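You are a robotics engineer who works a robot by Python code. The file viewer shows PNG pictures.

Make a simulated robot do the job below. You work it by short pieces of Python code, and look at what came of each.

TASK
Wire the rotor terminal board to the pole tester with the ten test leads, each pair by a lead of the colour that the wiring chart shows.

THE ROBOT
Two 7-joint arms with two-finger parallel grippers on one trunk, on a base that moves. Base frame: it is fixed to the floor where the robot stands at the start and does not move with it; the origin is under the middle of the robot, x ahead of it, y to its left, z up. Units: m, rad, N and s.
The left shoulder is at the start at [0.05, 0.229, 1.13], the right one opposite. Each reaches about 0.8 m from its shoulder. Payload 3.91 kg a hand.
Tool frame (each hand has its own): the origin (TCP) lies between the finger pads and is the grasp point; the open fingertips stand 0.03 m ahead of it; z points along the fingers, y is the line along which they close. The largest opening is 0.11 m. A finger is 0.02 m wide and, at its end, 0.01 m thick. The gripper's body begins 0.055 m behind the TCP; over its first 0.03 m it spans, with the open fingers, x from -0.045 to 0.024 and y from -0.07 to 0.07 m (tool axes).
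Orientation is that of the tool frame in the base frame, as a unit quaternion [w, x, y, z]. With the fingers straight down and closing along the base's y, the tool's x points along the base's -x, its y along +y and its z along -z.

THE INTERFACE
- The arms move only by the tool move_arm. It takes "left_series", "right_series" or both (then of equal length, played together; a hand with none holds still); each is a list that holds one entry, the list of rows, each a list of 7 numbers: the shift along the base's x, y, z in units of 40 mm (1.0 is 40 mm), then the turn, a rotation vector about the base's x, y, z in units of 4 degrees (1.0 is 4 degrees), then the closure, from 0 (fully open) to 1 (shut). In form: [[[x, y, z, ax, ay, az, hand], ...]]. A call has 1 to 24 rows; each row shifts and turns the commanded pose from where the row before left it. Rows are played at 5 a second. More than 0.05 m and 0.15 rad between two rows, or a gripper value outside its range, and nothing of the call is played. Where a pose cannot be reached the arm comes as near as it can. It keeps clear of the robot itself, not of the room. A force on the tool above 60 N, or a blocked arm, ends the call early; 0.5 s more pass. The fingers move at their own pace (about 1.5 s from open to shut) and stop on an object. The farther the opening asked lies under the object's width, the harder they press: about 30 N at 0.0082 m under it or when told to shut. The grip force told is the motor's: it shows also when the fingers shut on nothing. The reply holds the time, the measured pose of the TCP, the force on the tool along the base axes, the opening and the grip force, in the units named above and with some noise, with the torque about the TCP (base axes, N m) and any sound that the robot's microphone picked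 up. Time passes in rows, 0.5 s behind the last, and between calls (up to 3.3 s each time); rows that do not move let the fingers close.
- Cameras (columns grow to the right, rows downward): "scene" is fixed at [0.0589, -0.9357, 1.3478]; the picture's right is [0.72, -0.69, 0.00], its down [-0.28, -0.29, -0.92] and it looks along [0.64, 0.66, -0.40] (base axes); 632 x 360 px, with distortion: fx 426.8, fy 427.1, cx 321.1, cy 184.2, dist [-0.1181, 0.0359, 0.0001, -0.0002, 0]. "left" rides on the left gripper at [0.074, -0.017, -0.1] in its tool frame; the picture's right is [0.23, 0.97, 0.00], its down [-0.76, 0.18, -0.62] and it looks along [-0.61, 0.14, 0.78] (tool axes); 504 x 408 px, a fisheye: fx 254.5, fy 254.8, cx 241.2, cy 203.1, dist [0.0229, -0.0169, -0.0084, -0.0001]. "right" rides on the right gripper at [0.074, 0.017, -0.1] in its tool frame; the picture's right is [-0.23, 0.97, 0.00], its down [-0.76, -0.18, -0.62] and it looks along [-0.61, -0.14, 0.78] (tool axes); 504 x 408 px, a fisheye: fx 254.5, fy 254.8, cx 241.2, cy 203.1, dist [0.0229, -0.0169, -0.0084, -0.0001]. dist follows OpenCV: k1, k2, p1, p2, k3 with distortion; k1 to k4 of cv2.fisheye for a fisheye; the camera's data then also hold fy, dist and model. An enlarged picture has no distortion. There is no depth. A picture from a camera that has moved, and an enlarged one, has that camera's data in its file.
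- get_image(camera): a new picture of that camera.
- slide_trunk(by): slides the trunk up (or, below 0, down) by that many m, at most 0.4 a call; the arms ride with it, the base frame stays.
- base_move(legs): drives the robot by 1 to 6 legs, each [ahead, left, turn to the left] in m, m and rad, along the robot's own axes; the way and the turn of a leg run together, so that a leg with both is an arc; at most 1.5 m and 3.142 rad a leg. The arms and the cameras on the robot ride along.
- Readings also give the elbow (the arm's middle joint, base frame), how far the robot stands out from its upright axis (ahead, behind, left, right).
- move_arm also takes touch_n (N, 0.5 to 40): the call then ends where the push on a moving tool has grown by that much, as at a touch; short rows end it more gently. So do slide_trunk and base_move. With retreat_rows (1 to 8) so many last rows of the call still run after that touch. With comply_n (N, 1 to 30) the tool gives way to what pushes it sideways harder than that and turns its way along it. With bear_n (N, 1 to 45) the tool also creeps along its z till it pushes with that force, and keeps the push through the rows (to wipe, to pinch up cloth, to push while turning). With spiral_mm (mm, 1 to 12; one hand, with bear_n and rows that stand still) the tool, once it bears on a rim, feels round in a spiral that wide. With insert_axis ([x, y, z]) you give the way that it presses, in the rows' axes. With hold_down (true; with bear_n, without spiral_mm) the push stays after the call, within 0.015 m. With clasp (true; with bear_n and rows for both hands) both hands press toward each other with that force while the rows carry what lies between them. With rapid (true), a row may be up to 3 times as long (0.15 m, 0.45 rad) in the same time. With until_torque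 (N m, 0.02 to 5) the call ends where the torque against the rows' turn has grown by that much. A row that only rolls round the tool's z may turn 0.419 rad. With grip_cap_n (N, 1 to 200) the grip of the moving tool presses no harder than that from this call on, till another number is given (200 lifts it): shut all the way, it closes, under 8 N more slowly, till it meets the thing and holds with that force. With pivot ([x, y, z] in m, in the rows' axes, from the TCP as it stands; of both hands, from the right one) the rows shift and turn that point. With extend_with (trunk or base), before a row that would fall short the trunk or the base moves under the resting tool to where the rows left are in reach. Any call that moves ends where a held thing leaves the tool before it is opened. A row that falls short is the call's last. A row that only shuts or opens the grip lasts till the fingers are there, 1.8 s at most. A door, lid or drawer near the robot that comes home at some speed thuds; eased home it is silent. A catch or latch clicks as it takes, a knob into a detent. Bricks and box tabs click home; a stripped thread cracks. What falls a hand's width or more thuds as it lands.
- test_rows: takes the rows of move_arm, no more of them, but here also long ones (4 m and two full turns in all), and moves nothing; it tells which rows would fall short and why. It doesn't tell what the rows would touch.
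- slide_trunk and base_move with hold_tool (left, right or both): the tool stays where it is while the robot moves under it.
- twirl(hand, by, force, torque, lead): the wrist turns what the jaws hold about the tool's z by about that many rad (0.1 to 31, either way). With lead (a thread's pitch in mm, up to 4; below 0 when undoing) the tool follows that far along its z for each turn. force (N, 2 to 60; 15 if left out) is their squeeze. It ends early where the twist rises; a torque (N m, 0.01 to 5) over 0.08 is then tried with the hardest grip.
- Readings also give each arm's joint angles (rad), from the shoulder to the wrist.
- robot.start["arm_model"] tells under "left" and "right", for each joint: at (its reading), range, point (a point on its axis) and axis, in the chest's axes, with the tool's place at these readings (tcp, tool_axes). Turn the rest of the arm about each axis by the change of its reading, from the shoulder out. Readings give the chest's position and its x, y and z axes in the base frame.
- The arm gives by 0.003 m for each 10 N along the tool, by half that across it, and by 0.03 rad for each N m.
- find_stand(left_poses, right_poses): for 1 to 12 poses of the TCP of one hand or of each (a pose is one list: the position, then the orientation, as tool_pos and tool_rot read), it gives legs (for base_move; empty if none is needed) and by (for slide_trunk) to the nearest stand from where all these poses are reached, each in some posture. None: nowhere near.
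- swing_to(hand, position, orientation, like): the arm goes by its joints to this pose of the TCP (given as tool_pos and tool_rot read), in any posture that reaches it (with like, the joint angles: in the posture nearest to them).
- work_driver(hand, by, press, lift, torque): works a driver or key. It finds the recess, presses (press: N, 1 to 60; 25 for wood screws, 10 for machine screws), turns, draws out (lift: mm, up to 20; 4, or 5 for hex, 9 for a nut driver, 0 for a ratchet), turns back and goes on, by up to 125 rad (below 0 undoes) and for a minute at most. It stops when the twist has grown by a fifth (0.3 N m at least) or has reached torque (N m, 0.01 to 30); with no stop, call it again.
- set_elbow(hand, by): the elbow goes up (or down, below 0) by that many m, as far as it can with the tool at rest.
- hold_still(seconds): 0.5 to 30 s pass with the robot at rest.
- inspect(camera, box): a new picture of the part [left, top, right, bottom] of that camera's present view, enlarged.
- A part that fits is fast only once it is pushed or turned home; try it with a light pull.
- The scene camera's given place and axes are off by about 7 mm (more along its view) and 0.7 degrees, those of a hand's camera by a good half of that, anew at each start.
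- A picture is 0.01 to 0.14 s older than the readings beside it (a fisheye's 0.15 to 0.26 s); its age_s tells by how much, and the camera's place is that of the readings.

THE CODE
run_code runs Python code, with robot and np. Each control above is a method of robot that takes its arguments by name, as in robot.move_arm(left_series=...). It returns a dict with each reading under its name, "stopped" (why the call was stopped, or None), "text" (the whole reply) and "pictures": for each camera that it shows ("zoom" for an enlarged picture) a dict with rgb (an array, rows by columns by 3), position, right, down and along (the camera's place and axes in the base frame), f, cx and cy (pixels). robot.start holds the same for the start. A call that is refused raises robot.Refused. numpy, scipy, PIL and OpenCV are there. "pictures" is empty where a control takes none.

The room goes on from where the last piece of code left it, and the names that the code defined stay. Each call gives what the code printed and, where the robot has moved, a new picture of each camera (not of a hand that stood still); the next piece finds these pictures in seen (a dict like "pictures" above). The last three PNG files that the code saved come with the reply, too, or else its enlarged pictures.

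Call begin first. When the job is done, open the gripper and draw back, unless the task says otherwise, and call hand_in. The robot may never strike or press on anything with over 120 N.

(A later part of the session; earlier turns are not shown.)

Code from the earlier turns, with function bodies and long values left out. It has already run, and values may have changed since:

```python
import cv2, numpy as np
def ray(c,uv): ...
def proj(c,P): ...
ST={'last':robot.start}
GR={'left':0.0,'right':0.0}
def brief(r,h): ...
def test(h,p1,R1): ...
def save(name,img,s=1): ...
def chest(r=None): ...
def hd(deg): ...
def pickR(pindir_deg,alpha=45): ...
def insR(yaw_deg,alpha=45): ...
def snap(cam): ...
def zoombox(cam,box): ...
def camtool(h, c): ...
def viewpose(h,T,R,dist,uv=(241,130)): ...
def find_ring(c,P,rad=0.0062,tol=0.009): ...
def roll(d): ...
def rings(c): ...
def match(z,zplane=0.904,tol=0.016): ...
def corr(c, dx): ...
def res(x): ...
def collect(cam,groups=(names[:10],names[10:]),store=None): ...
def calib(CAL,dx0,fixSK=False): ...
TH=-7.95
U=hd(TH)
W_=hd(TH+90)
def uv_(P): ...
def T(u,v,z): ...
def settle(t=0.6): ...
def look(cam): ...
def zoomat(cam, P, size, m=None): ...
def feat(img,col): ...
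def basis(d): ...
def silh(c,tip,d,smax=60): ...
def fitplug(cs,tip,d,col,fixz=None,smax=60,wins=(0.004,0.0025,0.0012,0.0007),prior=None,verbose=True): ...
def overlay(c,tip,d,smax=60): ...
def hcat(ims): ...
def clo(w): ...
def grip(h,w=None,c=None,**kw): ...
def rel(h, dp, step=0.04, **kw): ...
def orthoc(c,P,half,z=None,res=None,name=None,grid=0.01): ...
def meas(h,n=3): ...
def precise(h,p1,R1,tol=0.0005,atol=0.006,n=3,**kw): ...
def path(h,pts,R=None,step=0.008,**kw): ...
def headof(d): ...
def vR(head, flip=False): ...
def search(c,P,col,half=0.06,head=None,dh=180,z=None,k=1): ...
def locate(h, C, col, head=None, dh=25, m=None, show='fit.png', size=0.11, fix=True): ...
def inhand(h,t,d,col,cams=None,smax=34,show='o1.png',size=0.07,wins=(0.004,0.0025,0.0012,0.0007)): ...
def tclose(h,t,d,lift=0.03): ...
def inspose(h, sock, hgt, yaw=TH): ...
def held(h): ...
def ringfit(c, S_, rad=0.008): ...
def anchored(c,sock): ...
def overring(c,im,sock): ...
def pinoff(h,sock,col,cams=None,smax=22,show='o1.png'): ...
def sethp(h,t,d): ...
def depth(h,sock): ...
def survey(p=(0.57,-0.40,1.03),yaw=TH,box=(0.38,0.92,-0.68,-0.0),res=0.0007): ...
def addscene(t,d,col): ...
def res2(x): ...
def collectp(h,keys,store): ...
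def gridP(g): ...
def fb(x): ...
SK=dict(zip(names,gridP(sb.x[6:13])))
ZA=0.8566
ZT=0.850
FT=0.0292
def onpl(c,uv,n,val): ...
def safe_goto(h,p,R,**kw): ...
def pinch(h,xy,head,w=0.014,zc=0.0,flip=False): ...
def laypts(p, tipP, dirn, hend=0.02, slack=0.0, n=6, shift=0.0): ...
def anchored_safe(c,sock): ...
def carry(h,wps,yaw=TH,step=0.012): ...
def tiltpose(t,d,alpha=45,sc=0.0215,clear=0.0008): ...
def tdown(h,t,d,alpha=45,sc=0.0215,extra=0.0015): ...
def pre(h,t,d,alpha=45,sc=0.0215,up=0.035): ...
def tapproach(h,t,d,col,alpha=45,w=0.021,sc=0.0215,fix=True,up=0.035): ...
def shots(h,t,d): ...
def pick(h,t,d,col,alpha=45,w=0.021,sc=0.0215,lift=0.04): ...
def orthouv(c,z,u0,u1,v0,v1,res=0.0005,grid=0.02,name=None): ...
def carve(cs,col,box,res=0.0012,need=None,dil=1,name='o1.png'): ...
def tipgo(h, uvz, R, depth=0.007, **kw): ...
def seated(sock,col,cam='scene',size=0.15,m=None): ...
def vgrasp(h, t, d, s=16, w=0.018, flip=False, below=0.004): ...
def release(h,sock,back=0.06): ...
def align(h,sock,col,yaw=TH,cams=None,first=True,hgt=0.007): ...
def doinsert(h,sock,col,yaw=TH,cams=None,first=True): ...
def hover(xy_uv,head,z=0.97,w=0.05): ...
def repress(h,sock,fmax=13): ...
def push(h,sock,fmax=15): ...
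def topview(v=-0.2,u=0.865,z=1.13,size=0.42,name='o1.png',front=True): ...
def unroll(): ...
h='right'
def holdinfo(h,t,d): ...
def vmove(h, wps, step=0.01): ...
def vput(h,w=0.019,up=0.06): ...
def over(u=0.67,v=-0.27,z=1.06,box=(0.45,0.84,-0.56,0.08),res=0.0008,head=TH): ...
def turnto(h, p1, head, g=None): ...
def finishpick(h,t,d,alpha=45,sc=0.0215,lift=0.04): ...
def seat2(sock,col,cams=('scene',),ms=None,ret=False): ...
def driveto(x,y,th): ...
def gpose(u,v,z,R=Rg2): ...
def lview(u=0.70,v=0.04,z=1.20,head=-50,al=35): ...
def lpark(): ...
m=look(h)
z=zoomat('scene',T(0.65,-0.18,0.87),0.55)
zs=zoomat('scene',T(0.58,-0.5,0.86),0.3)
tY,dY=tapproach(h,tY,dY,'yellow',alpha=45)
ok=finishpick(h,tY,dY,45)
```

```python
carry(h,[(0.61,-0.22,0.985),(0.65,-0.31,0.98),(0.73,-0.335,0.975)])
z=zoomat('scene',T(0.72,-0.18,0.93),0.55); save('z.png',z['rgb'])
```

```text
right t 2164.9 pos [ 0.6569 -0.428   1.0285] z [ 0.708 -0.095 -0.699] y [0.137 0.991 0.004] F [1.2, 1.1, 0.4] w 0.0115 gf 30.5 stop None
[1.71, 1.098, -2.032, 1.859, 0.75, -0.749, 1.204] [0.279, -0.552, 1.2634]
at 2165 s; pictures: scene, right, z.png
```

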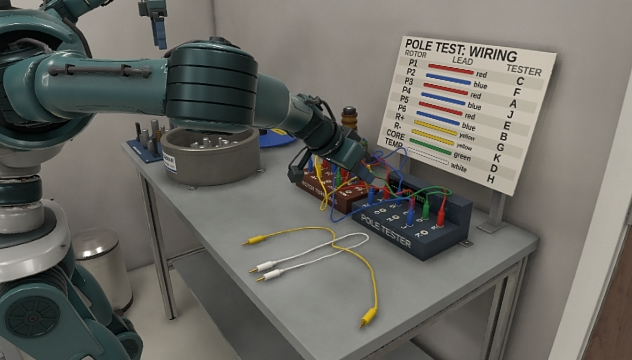

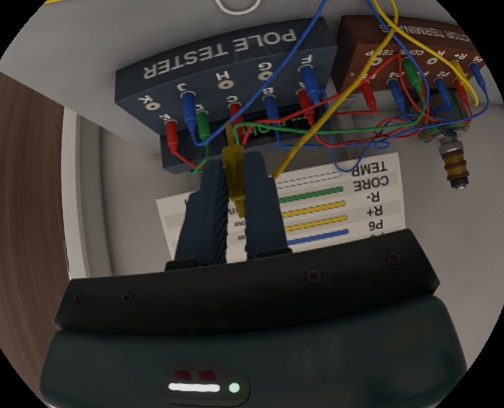

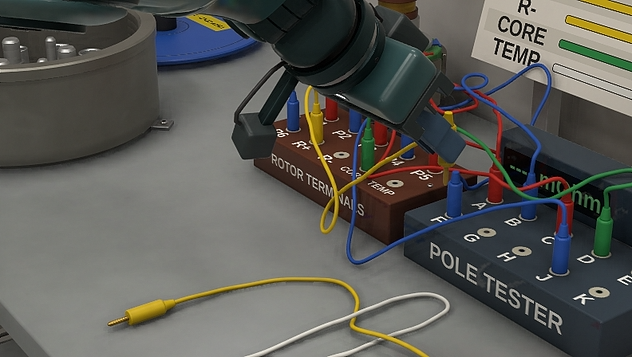

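```python
carry(h,[(0.80,-0.305,0.97),(0.812,-0.298,0.955),(0.814,-0.298,0.925)],step=0.006)
z=zoomat('scene',SK['G']+[0,0,0.03],0.24); z2=zoomat('right',SK['G']+[0,0,0.02],0.12); save('z.png',hcat([z['rgb'],z2['rgb']]))
```

```text
right t 2171.3 pos [ 0.7437 -0.4024  0.9778] z [ 0.704 -0.099 -0.704] y [ 0.136  0.991 -0.004] F [0.3, -0.1, -0.4] w 0.0115 gf 30.4 stop None
[1.532, 0.78, -1.977, 1.45, 0.77, -0.639, 1.216] [0.362, -0.5033, 1.2366]
at 2171 s; pictures: scene, right, z.png
```

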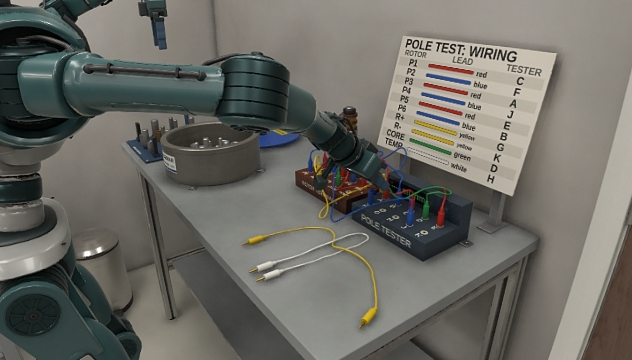

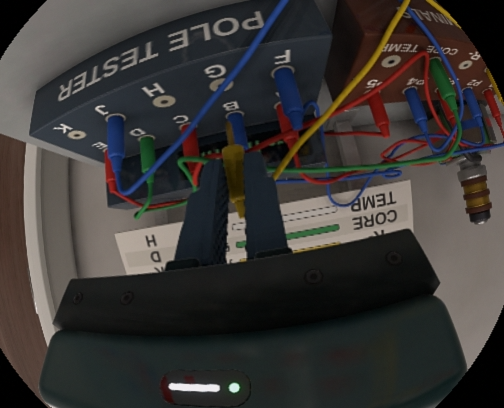

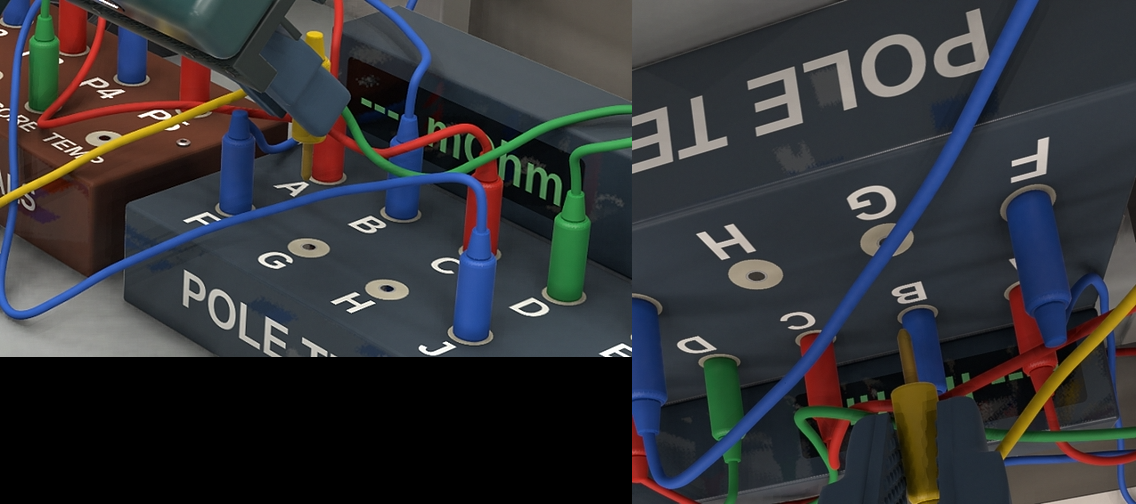

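```python
e=align(h,'G','yellow'); print(e)
```

```text
fit tip [ 0.7636 -0.4067  0.9253] d [ 0.0009  0.0062 -1.    ] head 81.8 n [79, 71] med err mm 0.16
in hand [ 0.023  -0.0014  0.0514] [0.7105 0.0102 0.7036] change mm [ 0.3 -1.4 -1.6]
pin-sock mm [ 0.79 -0.19  6.88] lean [0.3 0.5] anch [[-0.5, -0.3, -0.9], [-0.1, 0.1, -0.0]]
pin-sock mm [ 0.88 -0.28  8.02] lean [0.8 0.6] anch [[-0.3, 0.1, -0.6], [-0.0, -0.0, -0.1]]
pin-sock mm [0.08 0.33 6.82] lean [0.4 0.6] anch [[-0.7, -0.6, -1.0], [-0.1, 0.0, -0.0]]
0.00033881990728852927
at 2175 s; pictures: scene, right, fit.png, o1.png
```

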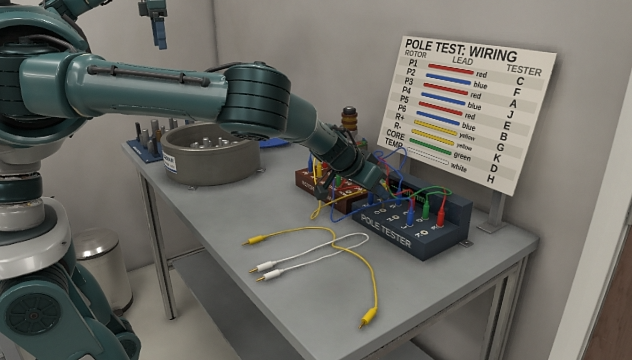

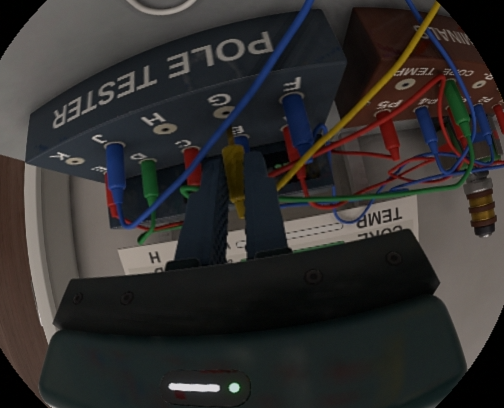

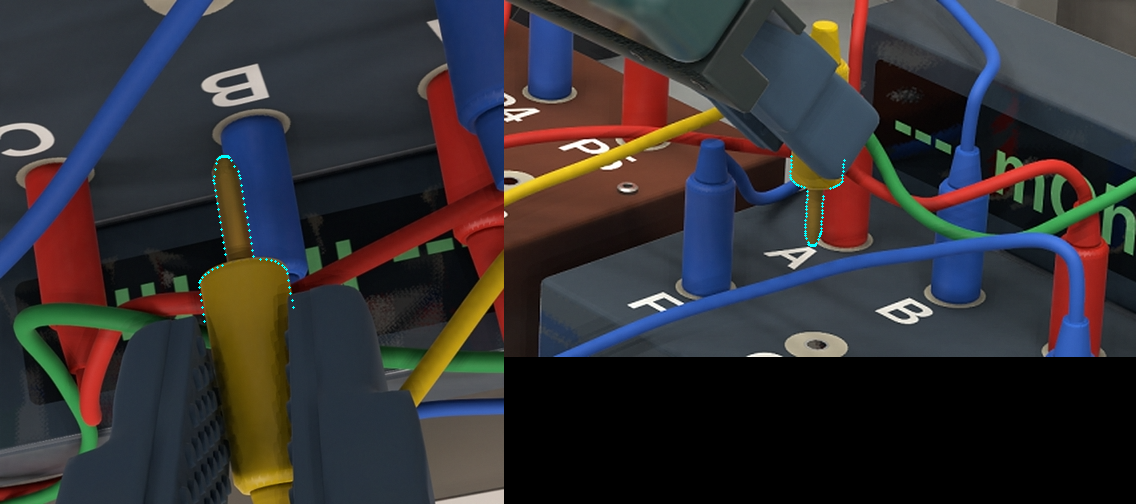

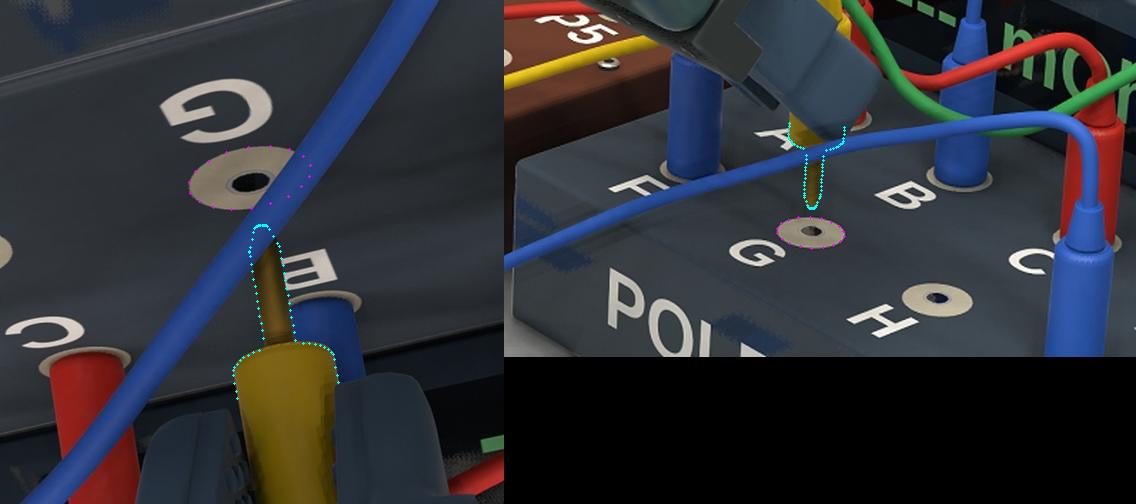

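```python
if push(h,'G'):
    release(h,'G')
    for s,c in (('G','yellow'),('J','blue'),('F','blue')): seat2(s,c)
```

```text
push -2.2/-1 1.1/0 3.4/0 4.7/2 7.5/4 10.1/3 11.8/4 12.7/7 17.0/8 18.1/8 18.4/9 18.4/12 18.7/14 18.8/17 F [-2.9, -0.5, 17.2]
unload 18.8/14 18.8/11 18.7/8 18.8/6 18.8/3 18.2/3 18.3/2 F [2.6, -1.0, 2.3]
G yellow fit tip [ 0.7664 -0.4077  0.8775] d [-0.0087  0.0028 -1.    ] head 162.1 n [90] med err mm 0.10
   depth mm 18.0
J blue fit tip [ 0.7551 -0.4909  0.8776] d [-0.0003  0.0031 -1.    ] head 96.4 n [100] med err mm 0.08
   depth mm 17.9
F blue fit tip [ 0.7722 -0.3661  0.8778] d [ 0.001   0.0013 -1.    ] head 52.0 n [79] med err mm 0.10
   depth mm 17.7
at 2208 s; pictures: scene, right, o1.png, z.png
```

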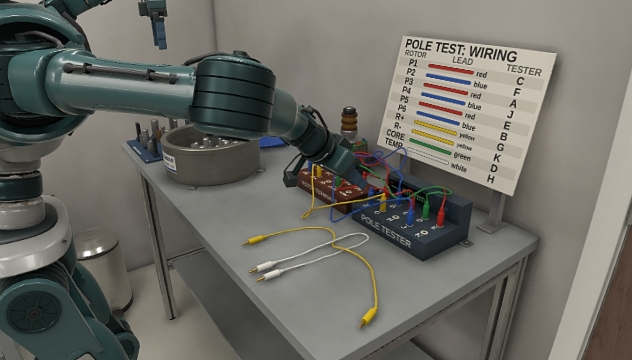

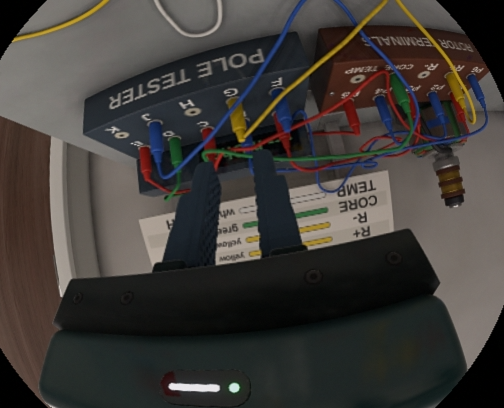

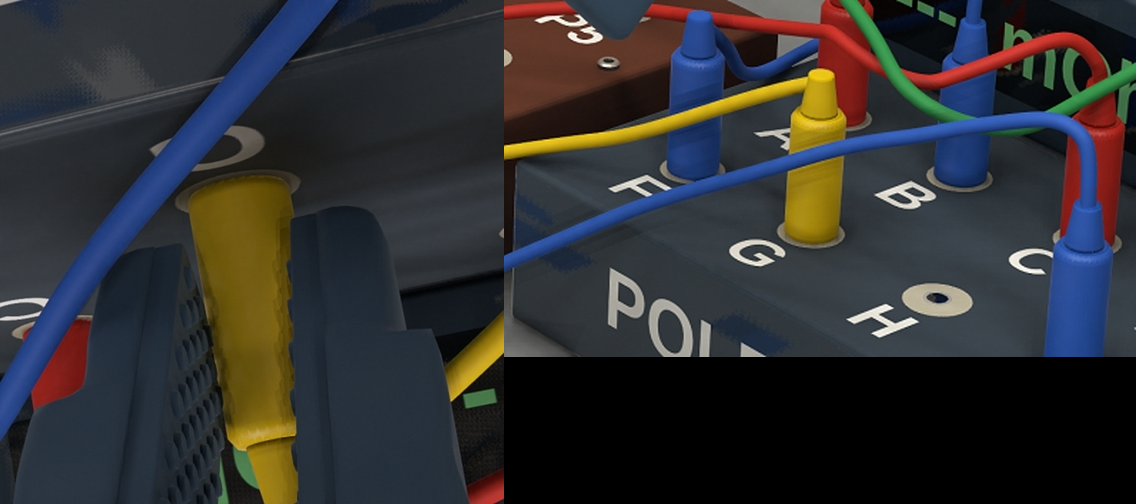

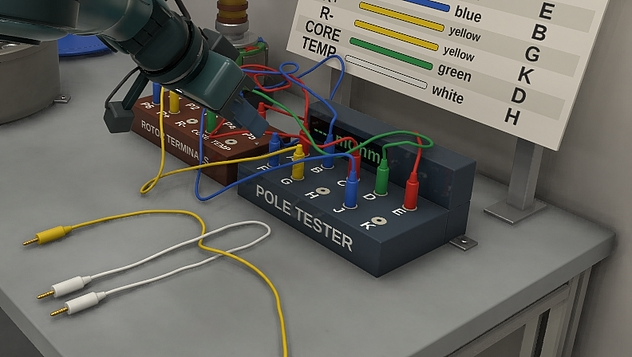

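```python
r=rel(h,-0.05*U+[0,0,0.06],step=0.008,touch_n=3); print(r['stopped'])
safe_goto(h,T(0.55,-0.29,0.98),vR(TH-180),g=clo(0.04),quiet=True); settle(1.0)
m=look(h)
tW,dW=locate(h,T(0.512,-0.285,0)[:2],'white',TH-180,dh=10,m=m,size=0.07,show='fit.png'); print(uv_(tW),headof(dW)-TH)
```

```text
None
score 0.73 fit tip [ 0.4263 -0.3068  0.8566] d [-0.9662  0.258   0.    ] head 165.1 n [] med err mm nan
[[ 0.4646 -0.2449  0.8566]] 173.00000000000003
at 2214 s; pictures: scene, right, fit.png
```

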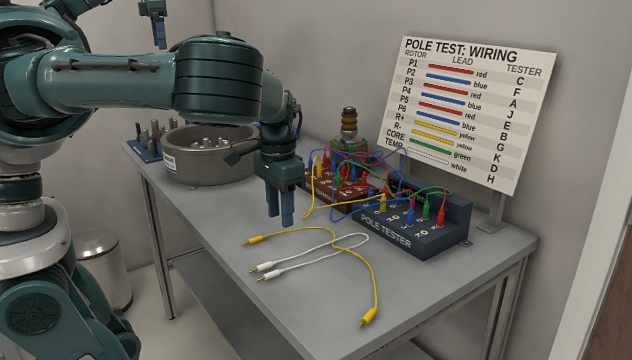

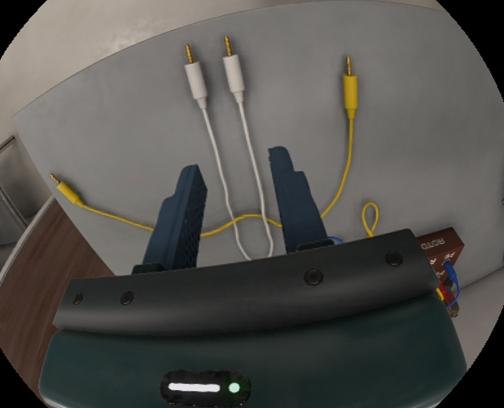

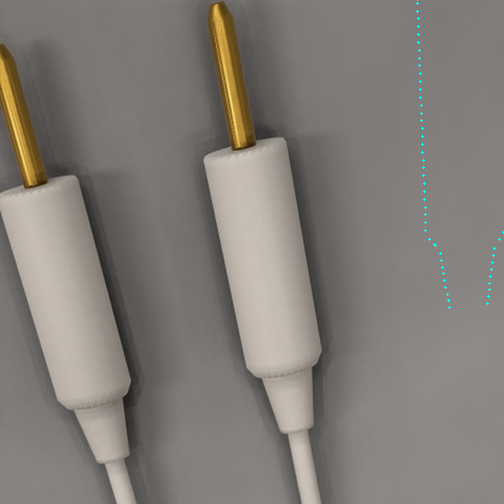

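```python
z=zoomat(h,T(0.512,-0.285,ZA),0.09,m)
tW,dW=fitplug([z],T(0.479,-0.285,ZA),hd(TH-180),'white',fixz=ZA,wins=(0.004,0.0025,0.0012,0.0007)); save('fit.png',overlay(z,tW,dW)); print(uv_(tW),headof(dW)-TH)
```

```text
fit tip [ 0.4325 -0.3451  0.8566] d [-0.9849  0.1733  0.0001] head 170.0 n [155] med err mm 0.05
[[ 0.476  -0.282   0.8566]] 177.96825021525189
at 2214 s; pictures: fit.png
```

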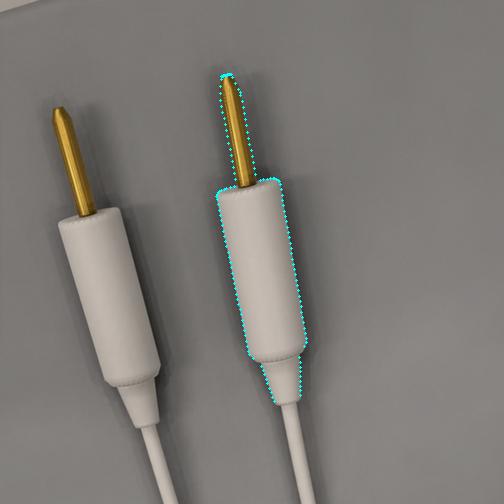

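```python
def wfit(h,t,d,size=0.09):
    z=zoomat(h,t-0.034*d,size); t,d=fitplug([z],t,d,'white',fixz=ZA,wins=(0.004,0.0025,0.0012,0.0007)); save('fit.png',overlay(z,t,d)); return t,d
pre(h,tW,dW); t,d=wfit(h,tW,dW); assert np.linalg.norm(t-tW)<0.004
GR[h]=clo(0.021)
ok=finishpick(h,t,d,45)
if ok:
    rel(h,[0,0,0.03]+0.02*U,step=0.01)
    carry(h,[(0.64,-0.265,0.945),(0.71,-0.22,0.965),(0.775,-0.18,0.965)])
    z=zoomat('scene',T(0.75,-0.24,0.93),0.42); save('z.png',z['rgb'])
```

```text
[1.41, 0.665, -2.033, 1.283, 2.056, -1.653, 0.55]
fit tip [ 0.4346 -0.3458  0.8566] d [-0.9854  0.1704 -0.0004] head 170.2 n [150] med err mm 0.03
precise 1 err mm [ 0.1 -0.5  0.2] deg 0.17
stop dz mm -0.0 F [0.1, -0.3, -0.4]
right t 2226.3 pos [ 0.4863 -0.3541  0.8786] z [-0.698  0.122 -0.706] y [ 0.172  0.985 -0.   ] F [0.3, 1.1, -0.8] w 0.0114 gf 29.9 stop None
right t 2228.7 pos [ 0.4867 -0.3546  0.9178] z [-0.696  0.122 -0.708] y [ 0.174  0.985 -0.001] F [0.3, 0.5, -0.7] w 0.0114 gf 30.1 stop None
expected in tool [0.0214 0.     0.0526] [0.7057 0.     0.7085]
right t 2238.9 pos [ 0.7208 -0.2814  1.0183] z [ 0.697 -0.101 -0.709] y [ 0.141  0.99  -0.002] F [1.1, 0.8, -0.4] w 0.0114 gf 30.3 stop None
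[1.585, 0.634, -1.911, 1.677, 0.712, -0.97, 1.436] [0.3941, -0.471, 1.2518]
at 2239 s; pictures: scene, right, fit.png, o1.png, z.png
```

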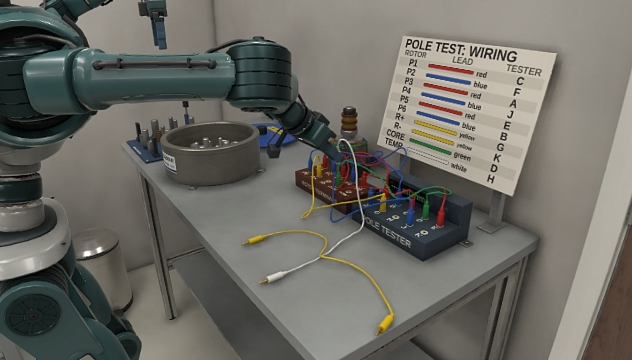

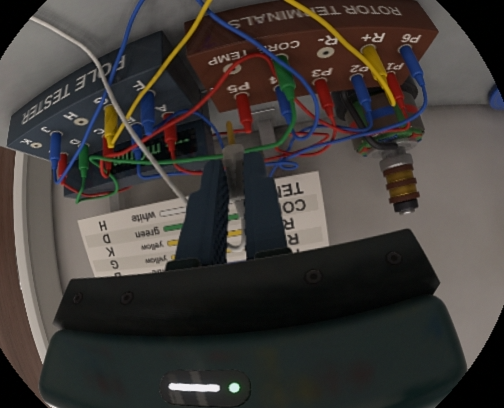

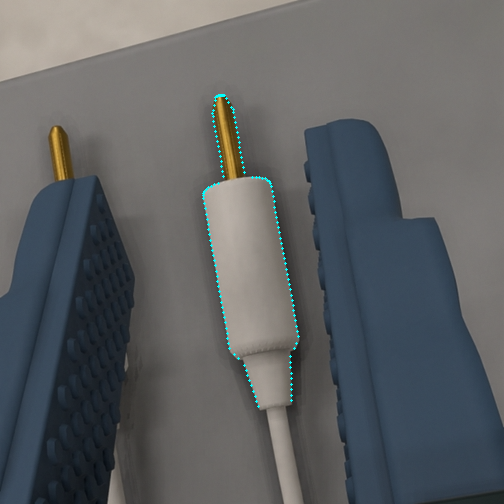

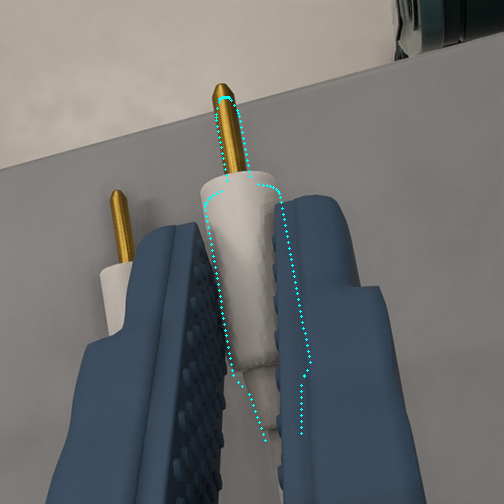

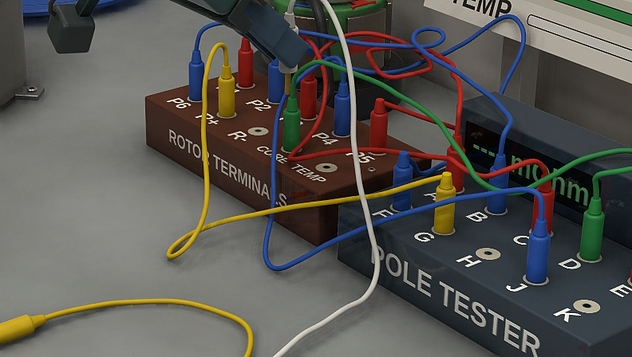

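```python
zs=zoomat('scene',T(0.58,-0.48,0.86),0.34); orthouv(zs,ZT,0.48,0.70,-0.6,-0.36,res=0.0005,name='o1.png')
carry(h,[(0.812,-0.176,0.955),(0.817,-0.175,0.927)],step=0.006)
z=zoomat('scene',SK['TEMP']+[0,0,0.02],0.18); z2=zoomat('right',SK['TEMP']+[0,0,0.015],0.10); save('z.png',hcat([z['rgb'],z2['rgb']]))
```

```text
right t 2242.7 pos [ 0.7635 -0.2823  0.9775] z [ 0.699 -0.094 -0.709] y [0.138 0.99  0.005] F [-1.4, 1.1, 0.0] w 0.0114 gf 30.0 stop None
[1.511, 0.52, -1.922, 1.424, 0.731, -0.831, 1.381] [0.4187, -0.4417, 1.2249]
at 2243 s; pictures: scene, right, o1.png, z.png
```

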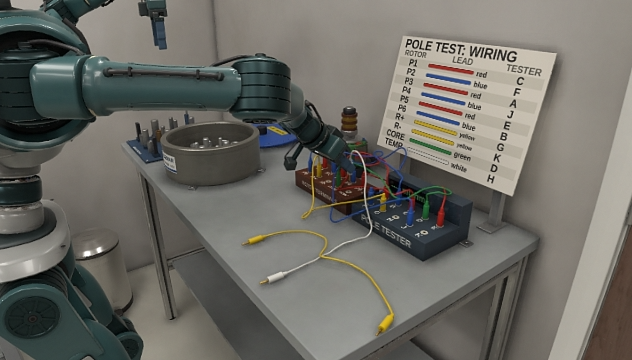

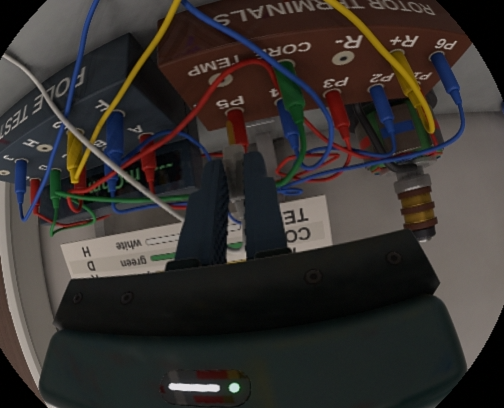

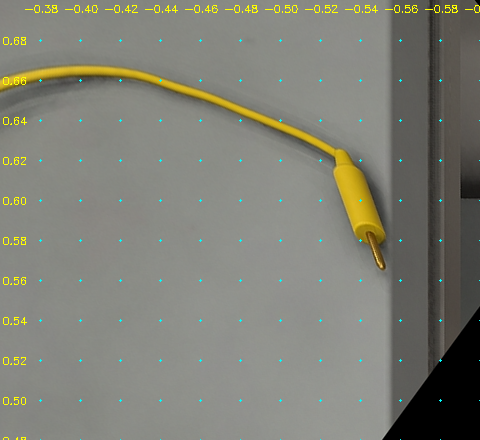

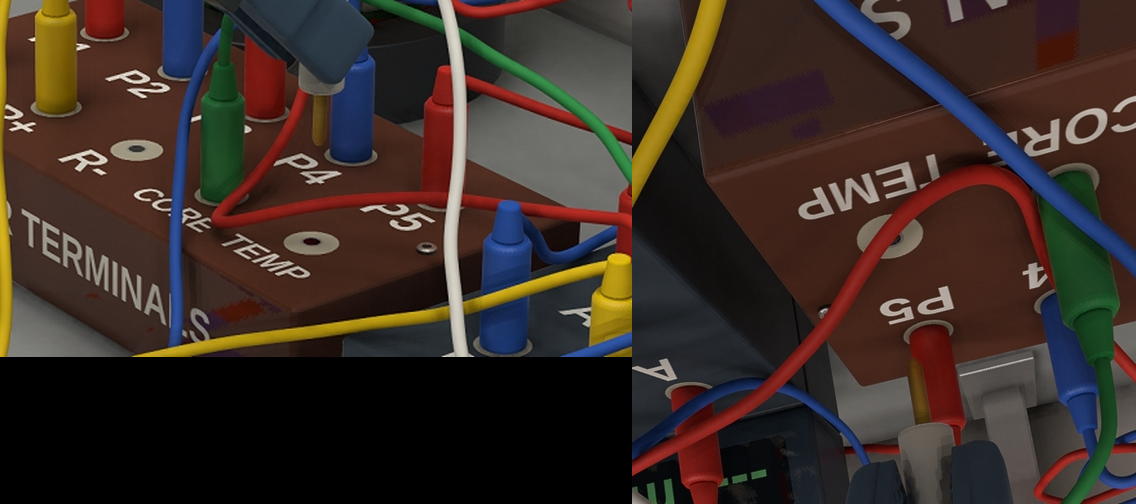

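```python
def cable3d(ca,pa,cb,pb,lo=0.05,hi=0.25):
    pb=np.array(pb,float); s=np.linspace(0,len(pb)-1,300); Q=np.c_[np.interp(s,range(len(pb)),pb[:,0]),np.interp(s,range(len(pb)),pb[:,1])]; out=[]
    for p in pa:
        d=ray(ca,p)[0]; X=ca['position']+np.linspace(lo,hi,800)[:,None]*d; q=proj(cb,X)
        D=np.linalg.norm(q[:,None]-Q[None],axis=2).min(1); i=D.argmin(); out.append(np.r_[uv_(X[i])[0],D[i]])
    return np.array(out)
print(uv_(SK['TEMP']))
print(cable3d(z2,[(970-632,177),(930-632,190),(900-632,218),(870-632,258),(840-632,308),(800-632,360)],z,[(220,219),(270,212),(330,203),(390,198),(440,200),(520,210),(620,219)]).round(4))
```

```text
[[ 0.8153 -0.1739  0.8955]]
[[ 0.7985 -0.1517  0.8984  4.4346]
 [ 0.7922 -0.1602  0.9036  2.773 ]
 [ 0.7925 -0.1672  0.9076  0.2276]
 [ 0.7978 -0.1756  0.9107  0.113 ]
 [ 0.8071 -0.186   0.9143  0.3772]
 [ 0.8174 -0.2005  0.9187  0.3167]]
at 2243 s; pictures: none, as the robot has not moved
```

```python
e=align(h,'TEMP','white'); print(e)
```

```text
fit tip [ 0.7867 -0.2847  0.9254] d [ 0.0208  0.0131 -0.9997] head 32.3 n [72, 75] med err mm 0.18
in hand [0.0203 0.0006 0.0533] [0.6922 0.0106 0.7216] change mm [-1.1  0.6  0.7]
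pin-sock mm [-1.4 -0.6  7.7] lean [0.7 0.3] anch [[0.1, -1.0, 0.6], [-0.1, 0.1, 0.0]]
pin-sock mm [ 0.04 -0.65  7.88] lean [0.5 0.3] anch [[-0.2, -0.1, -0.2], [-0.1, 0.1, 0.0]]
pin-sock mm [ 0.08 -0.63  7.81] lean [0.6 0.3] anch [[-0.2, 0.1, -0.4], [-0.1, 0.1, 0.0]]
pin-sock mm [-0.28 -0.23  7.69] lean [0.6 0.3] anch [[-0.2, 0.1, -0.4], [-0.1, 0.1, 0.0]]
0.00036193787470925696
at 2248 s; pictures: scene, right, fit.png, o1.png
```

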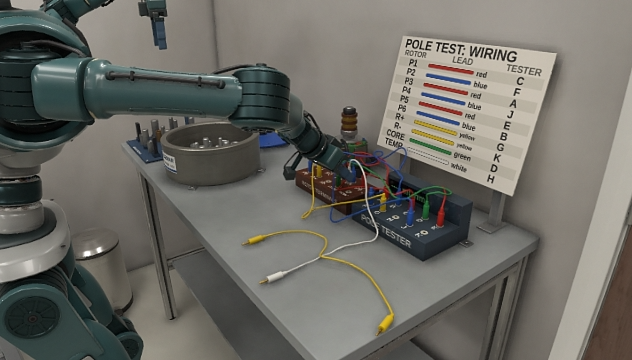

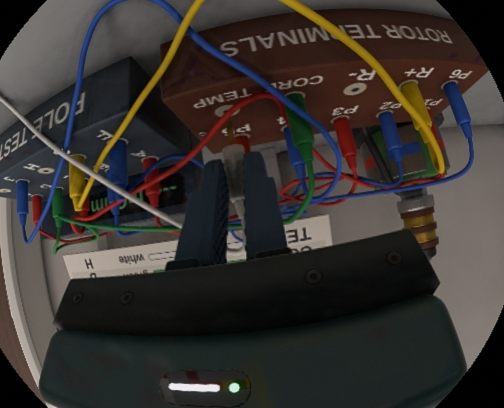

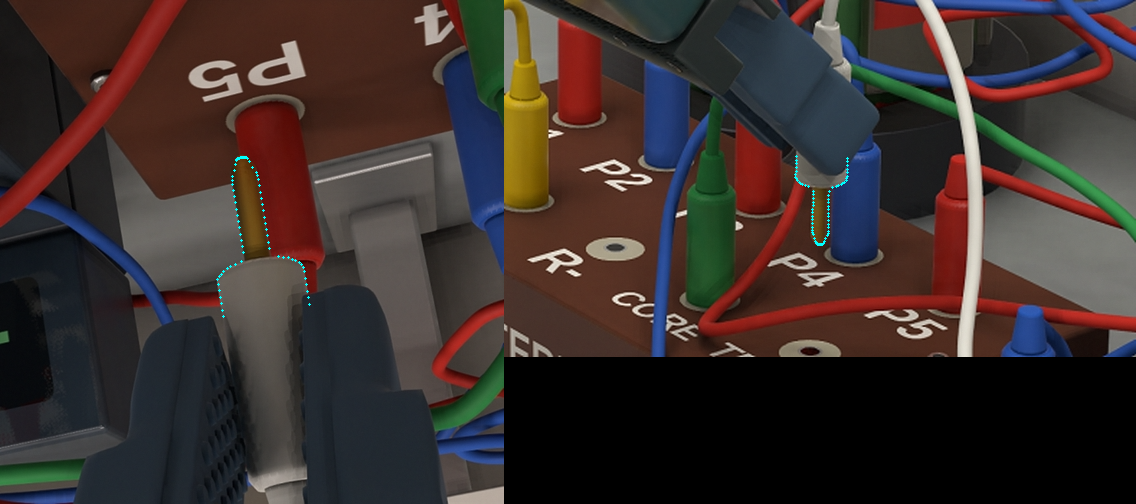

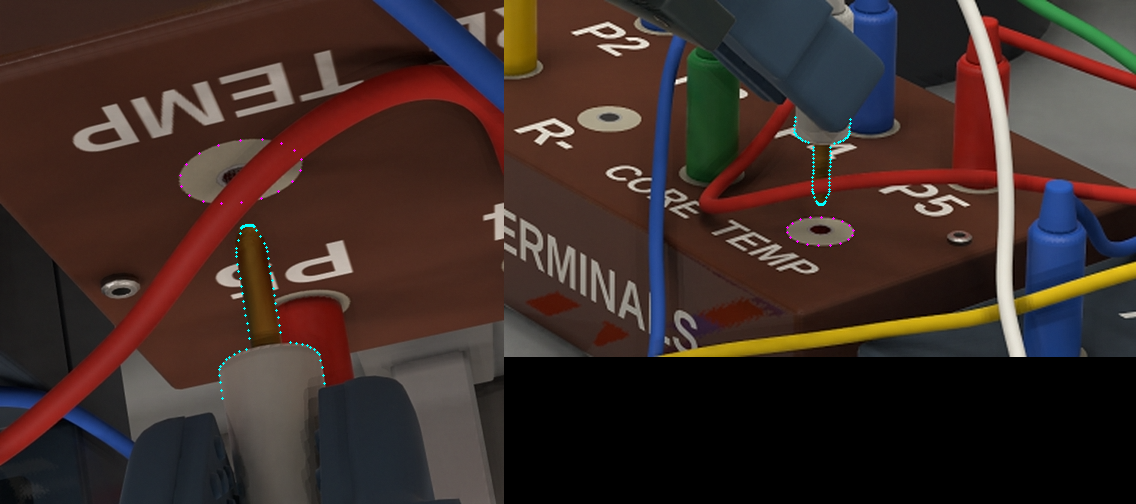

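```python
if push(h,'TEMP'):
    release(h,'TEMP')
    a=seat2('TEMP','white',('scene','right')); seat2('CORE','green'); save('fit.png',a)
```

```text
push -3.9/0 -0.3/-1 2.1/-0 4.6/1 6.1/4 9.6/3 11.8/5 13.3/7 14.0/11 18.0/9 18.0/11 18.0/12 18.1/16 F [-4.1, -1.3, 15.5]
unload 18.1/12 18.0/10 18.0/7 18.0/4 18.0/3 18.0/1 F [0.8, -1.0, 0.6]
TEMP white fit tip [ 0.7841 -0.2845  0.8761] d [-0.0101 -0.0006 -0.9999] head -176.4 n [80, 76] med err mm 0.05
   depth mm 19.4
CORE green fit tip [ 0.7896 -0.2434  0.8776] d [ 0.0006 -0.0001 -1.    ] head -8.9 n [86] med err mm 0.10
   depth mm 17.9
at 2280 s; pictures: scene, right, o1.png, z.png, fit.png
```

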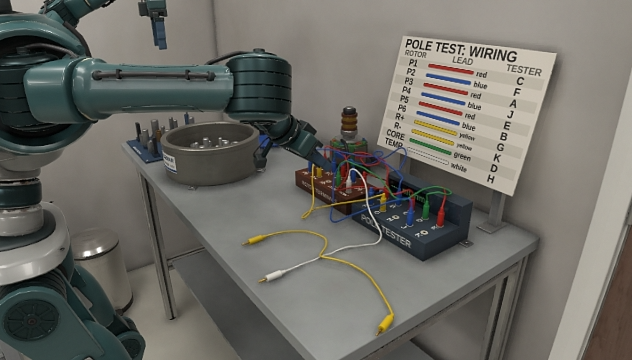

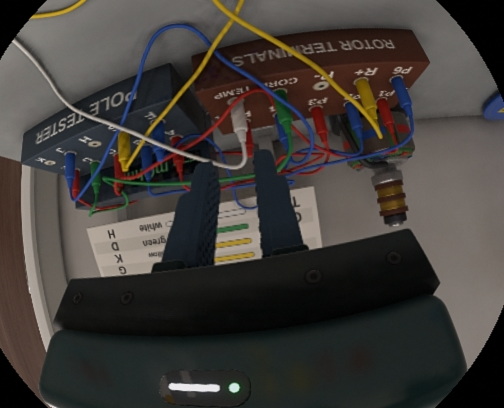

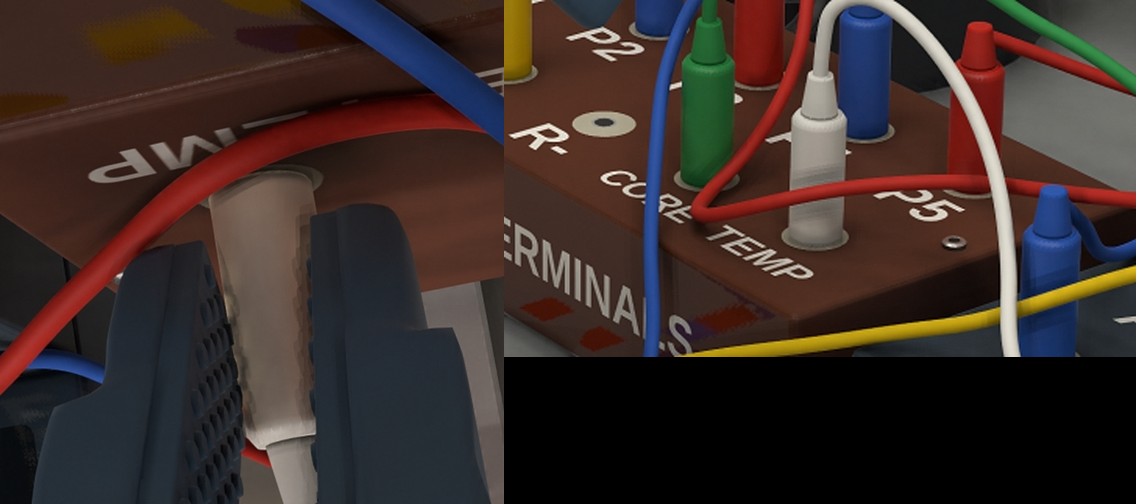

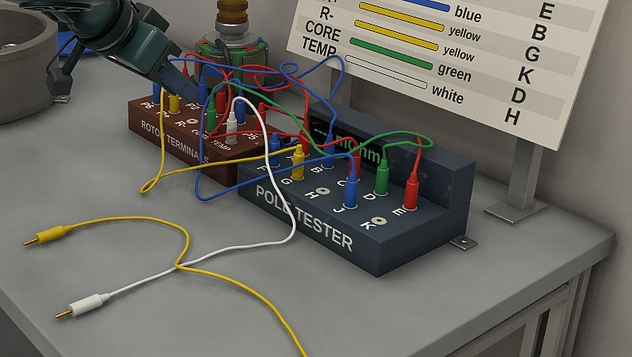

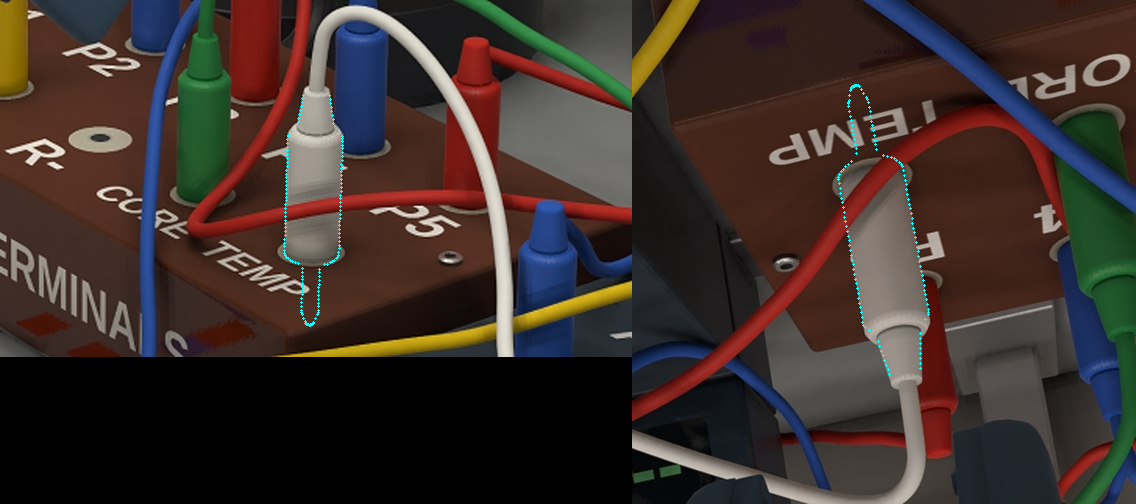

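```python
r=rel(h,-0.05*U+[0,0,0.06],step=0.008,touch_n=3); print(r['stopped'])
safe_goto(h,T(0.62,-0.40,1.04),vR(TH-170),g=clo(0.04),quiet=True)
safe_goto(h,T(0.61,-0.535,0.98),vR(TH-160),quiet=True); settle(1.0)
tY,dY=locate(h,T(0.594,-0.546,0)[:2],'yellow',TH-162,dh=15,size=0.10,show='z.png'); print(uv_(tY),headof(dY)-TH)
for al in (45,48):
    p,R=tiltpose(tY,dY,al); print(al,uv_(p),test(h,p,R)[:100])
```

```text
None
score 1.29 fit tip [ 0.4784 -0.6302  0.8566] d [-0.9792 -0.2028  0.0002] head -168.3 n [152] med err mm 0.16
[[ 0.561  -0.558   0.8566]] -160.34815673246348
45 [[ 0.611  -0.5401  0.8786]] right hand would fall short: row 10, 11, 12 (row 10: the arm is stretched; short by 0.003 m and 0.01
48 [[ 0.6096 -0.5406  0.8793]] right hand would fall short: row 11, 12 (row 11: the arm is stretched; short by 0.007 m and 0.052 ra
at 2287 s; pictures: scene, right, z.png
```

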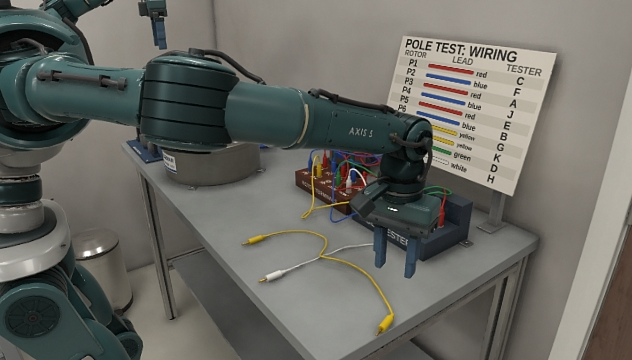

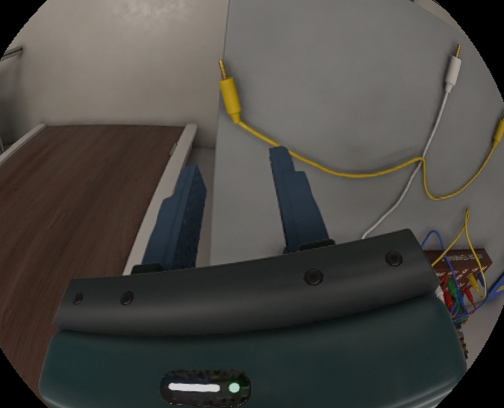

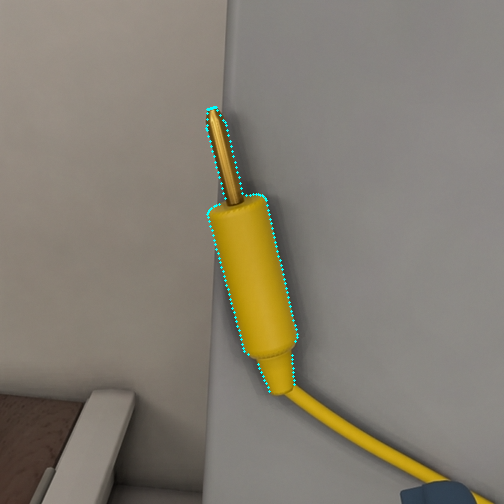

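```python
vgrasp(h,tY,dY,s=16,w=0.023)
holdinfo(h,tY,dY); assert 0.010<ST['last']['right_gripper_width']<0.0125
rel(h,[0,0,0.01],step=0.004)
vmove(h,[(0.60,-0.49,0.868,-160),(0.565,-0.43,0.866,-160),(0.565,-0.44,0.862,-155)],step=0.006)
vput(h,w=0.018,up=0.08); grip(h,w=0.04); settle(2)
m=look(h); orthouv(m,ZA,0.47,0.72,-0.56,-0.14,res=0.0006,name='o1.png')
tY,dY=locate(h,T(0.543,-0.46,0)[:2],'yellow',TH-155,dh=30,m=m,size=0.14,show='z.png'); print(uv_(tY),headof(dY)-TH)
p,R=tiltpose(tY,dY,45); print(test(h,p,R)[:100])
```

```text
precise 0 err mm [-0.2 -0.2  0.5] deg 0.28
right t 2293.2 pos [ 0.5119 -0.6228  0.8799] z [-0.002 -0.004 -1.   ] y [-0.205  0.979 -0.004] F [0.3, 0.4, 0.2] w 0.0234 gf 0.1 stop None
width 0.0114
right t 2302.2 pos [ 0.4741 -0.5211  0.8861] z [-0.002  0.002 -1.   ] y [-0.291  0.957  0.002] F [-0.3, 0.5, 0.5] w 0.0114 gf 30.1 stop None
[1.539, 1.281, -2.1, 1.674, 1.497, -1.018, -0.026]
right t 2303.6 pos [ 0.4731 -0.5212  0.8809] z [-0.002  0.002 -1.   ] y [-0.291  0.957  0.002] F [0.2, 0.1, -0.2] w 0.0114 gf 30.1 stop stopped in row 3 (right hand): the force on the tool changed by as much as was asked; the commanded pose now lies on the row's line, as far along as the tool got
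score 1.15 fit tip [ 0.4557 -0.5845  0.8566] d [-0.9085 -0.4179  0.0002] head -155.3 n [150] med err mm 0.19
[[ 0.5321 -0.5159  0.8566]] -147.34735041000562
every row is in reach
at 2314 s; pictures: scene, right, o1.png, z.png
```

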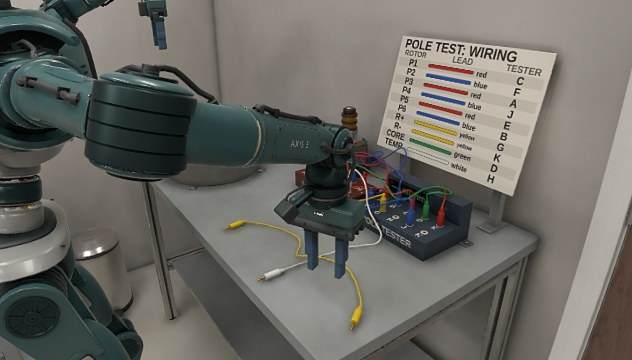

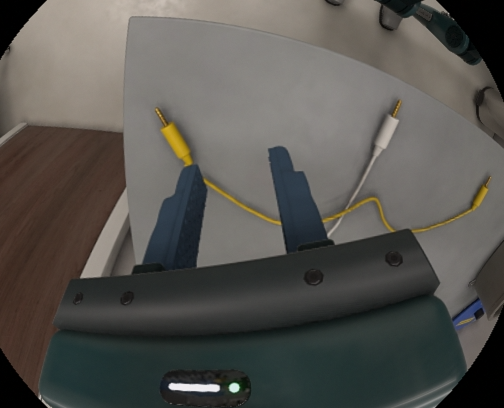

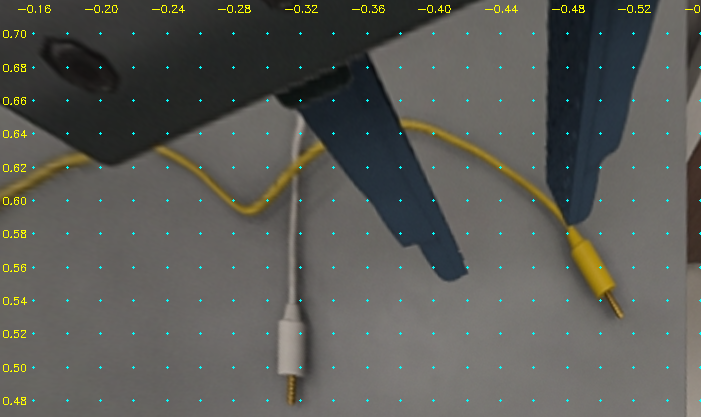

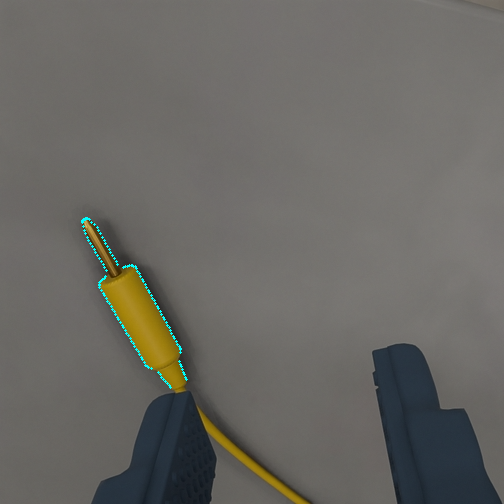

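```python
tY,dY=tapproach(h,tY,dY,'yellow',alpha=45)
ok=finishpick(h,tY,dY,45)
if ok:
    rel(h,np.array([0,0,0.03])+0.02*W_,step=0.01)
    carry(h,[(0.62,-0.42,0.94,TH+25),(0.68,-0.33,1.03,TH+10),(0.74,-0.21,1.085),(0.785,-0.11,1.06)])
    z=zoomat('scene',T(0.70,-0.15,0.97),0.6); save('z.png',z['rgb'])
```

```text
[1.414, 0.737, -2.084, 0.963, 1.562, -1.728, -0.342]
score 0.86 fit tip [ 0.4813 -0.5979  0.8566] d [-0.8898 -0.4564  0.0001] head -152.8 n [42] med err mm 0.09
precise 1 err mm [-1.2 -0.2  0.8] deg 0.29
stop dz mm -0.6 F [0.2, 0.3, 0.1]
right t 2328.7 pos [ 0.5283 -0.5744  0.8782] z [-0.628 -0.329 -0.705] y [-0.463  0.886 -0.001] F [1.2, 0.1, 2.6] w 0.0059 gf 30.3 stop None
right t 2331.2 pos [ 0.5286 -0.5733  0.919 ] z [-0.629 -0.325 -0.707] y [-0.46   0.888  0.001] F [-0.1, -0.7, -0.4] w 0.0059 gf 29.3 stop None
expected in tool [0.0227 0.     0.0527] [0.7094 0.     0.7048]
ODD WIDTH 0.0059
at 2331 s; pictures: scene, right, fit.png, o1.png
```

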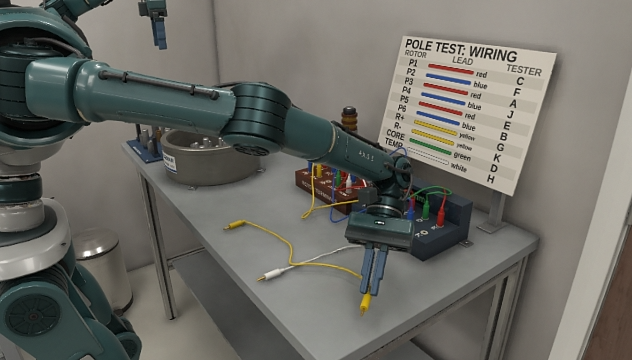

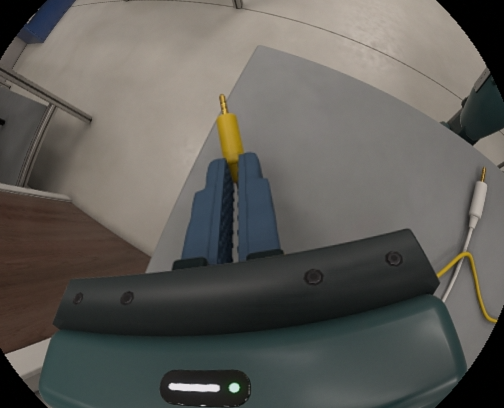

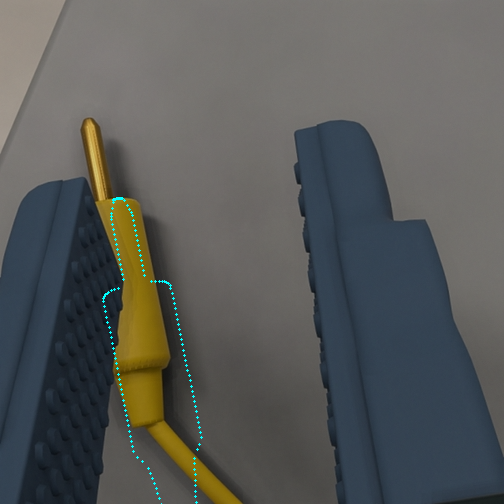

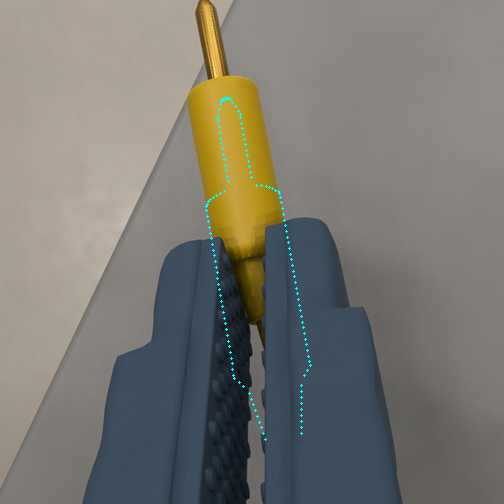

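```python
R=pickR(TH-98,45); pc=T(0.625,-0.462,ZT+0.0008)-R@np.array([-0.010,0,FT])
r=safe_goto(h,pc+[0,0,0.03],R,step=0.008,astep=0.06,quiet=True)
r=rel(h,[0,0,-0.03],step=0.003,touch_n=3); brief(r,h)
grip(h,w=0.018); settle(1.0); r=rel(h,-0.02*R[:,2]+[0,0,0.03],step=0.006); grip(h,w=0.03); settle(3)
m=look(h); tY,dY=locate(h,T(0.622,-0.482,0)[:2],'yellow',TH-98,dh=20,m=m,size=0.12,show='z.png'); print(uv_(tY),headof(dY)-TH)
settle(4); tY,dY=locate(h,tY-0.034*dY,'yellow',headof(dY),dh=20,size=0.12,show='o1.png'); print(uv_(tY),headof(dY)-TH)
```

```text
right t 2337.4 pos [ 0.5578 -0.5315  0.8796] z [-0.197 -0.682 -0.705] y [-0.961  0.277 -0.   ] F [-1.1, 0.6, 0.6] w 0.0059 gf 30.1 stop stopped in row 10 (right hand): the force on the tool changed by as much as was asked; the commanded pose now lies on the row's line, as far along as the tool got
score 1.25 fit tip [ 0.5386 -0.6047  0.8566] d [-0.2624 -0.965  -0.0003] head -105.2 n [144] med err mm 0.17
[[ 0.617  -0.5243  0.8566]] -97.26317598340059
score 1.28 fit tip [ 0.5386 -0.6047  0.8566] d [-0.2626 -0.9649 -0.0003] head -105.2 n [144] med err mm 0.17
[[ 0.617  -0.5244  0.8566]] -97.27646928706386
at 2349 s; pictures: scene, right, z.png, o1.png
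```

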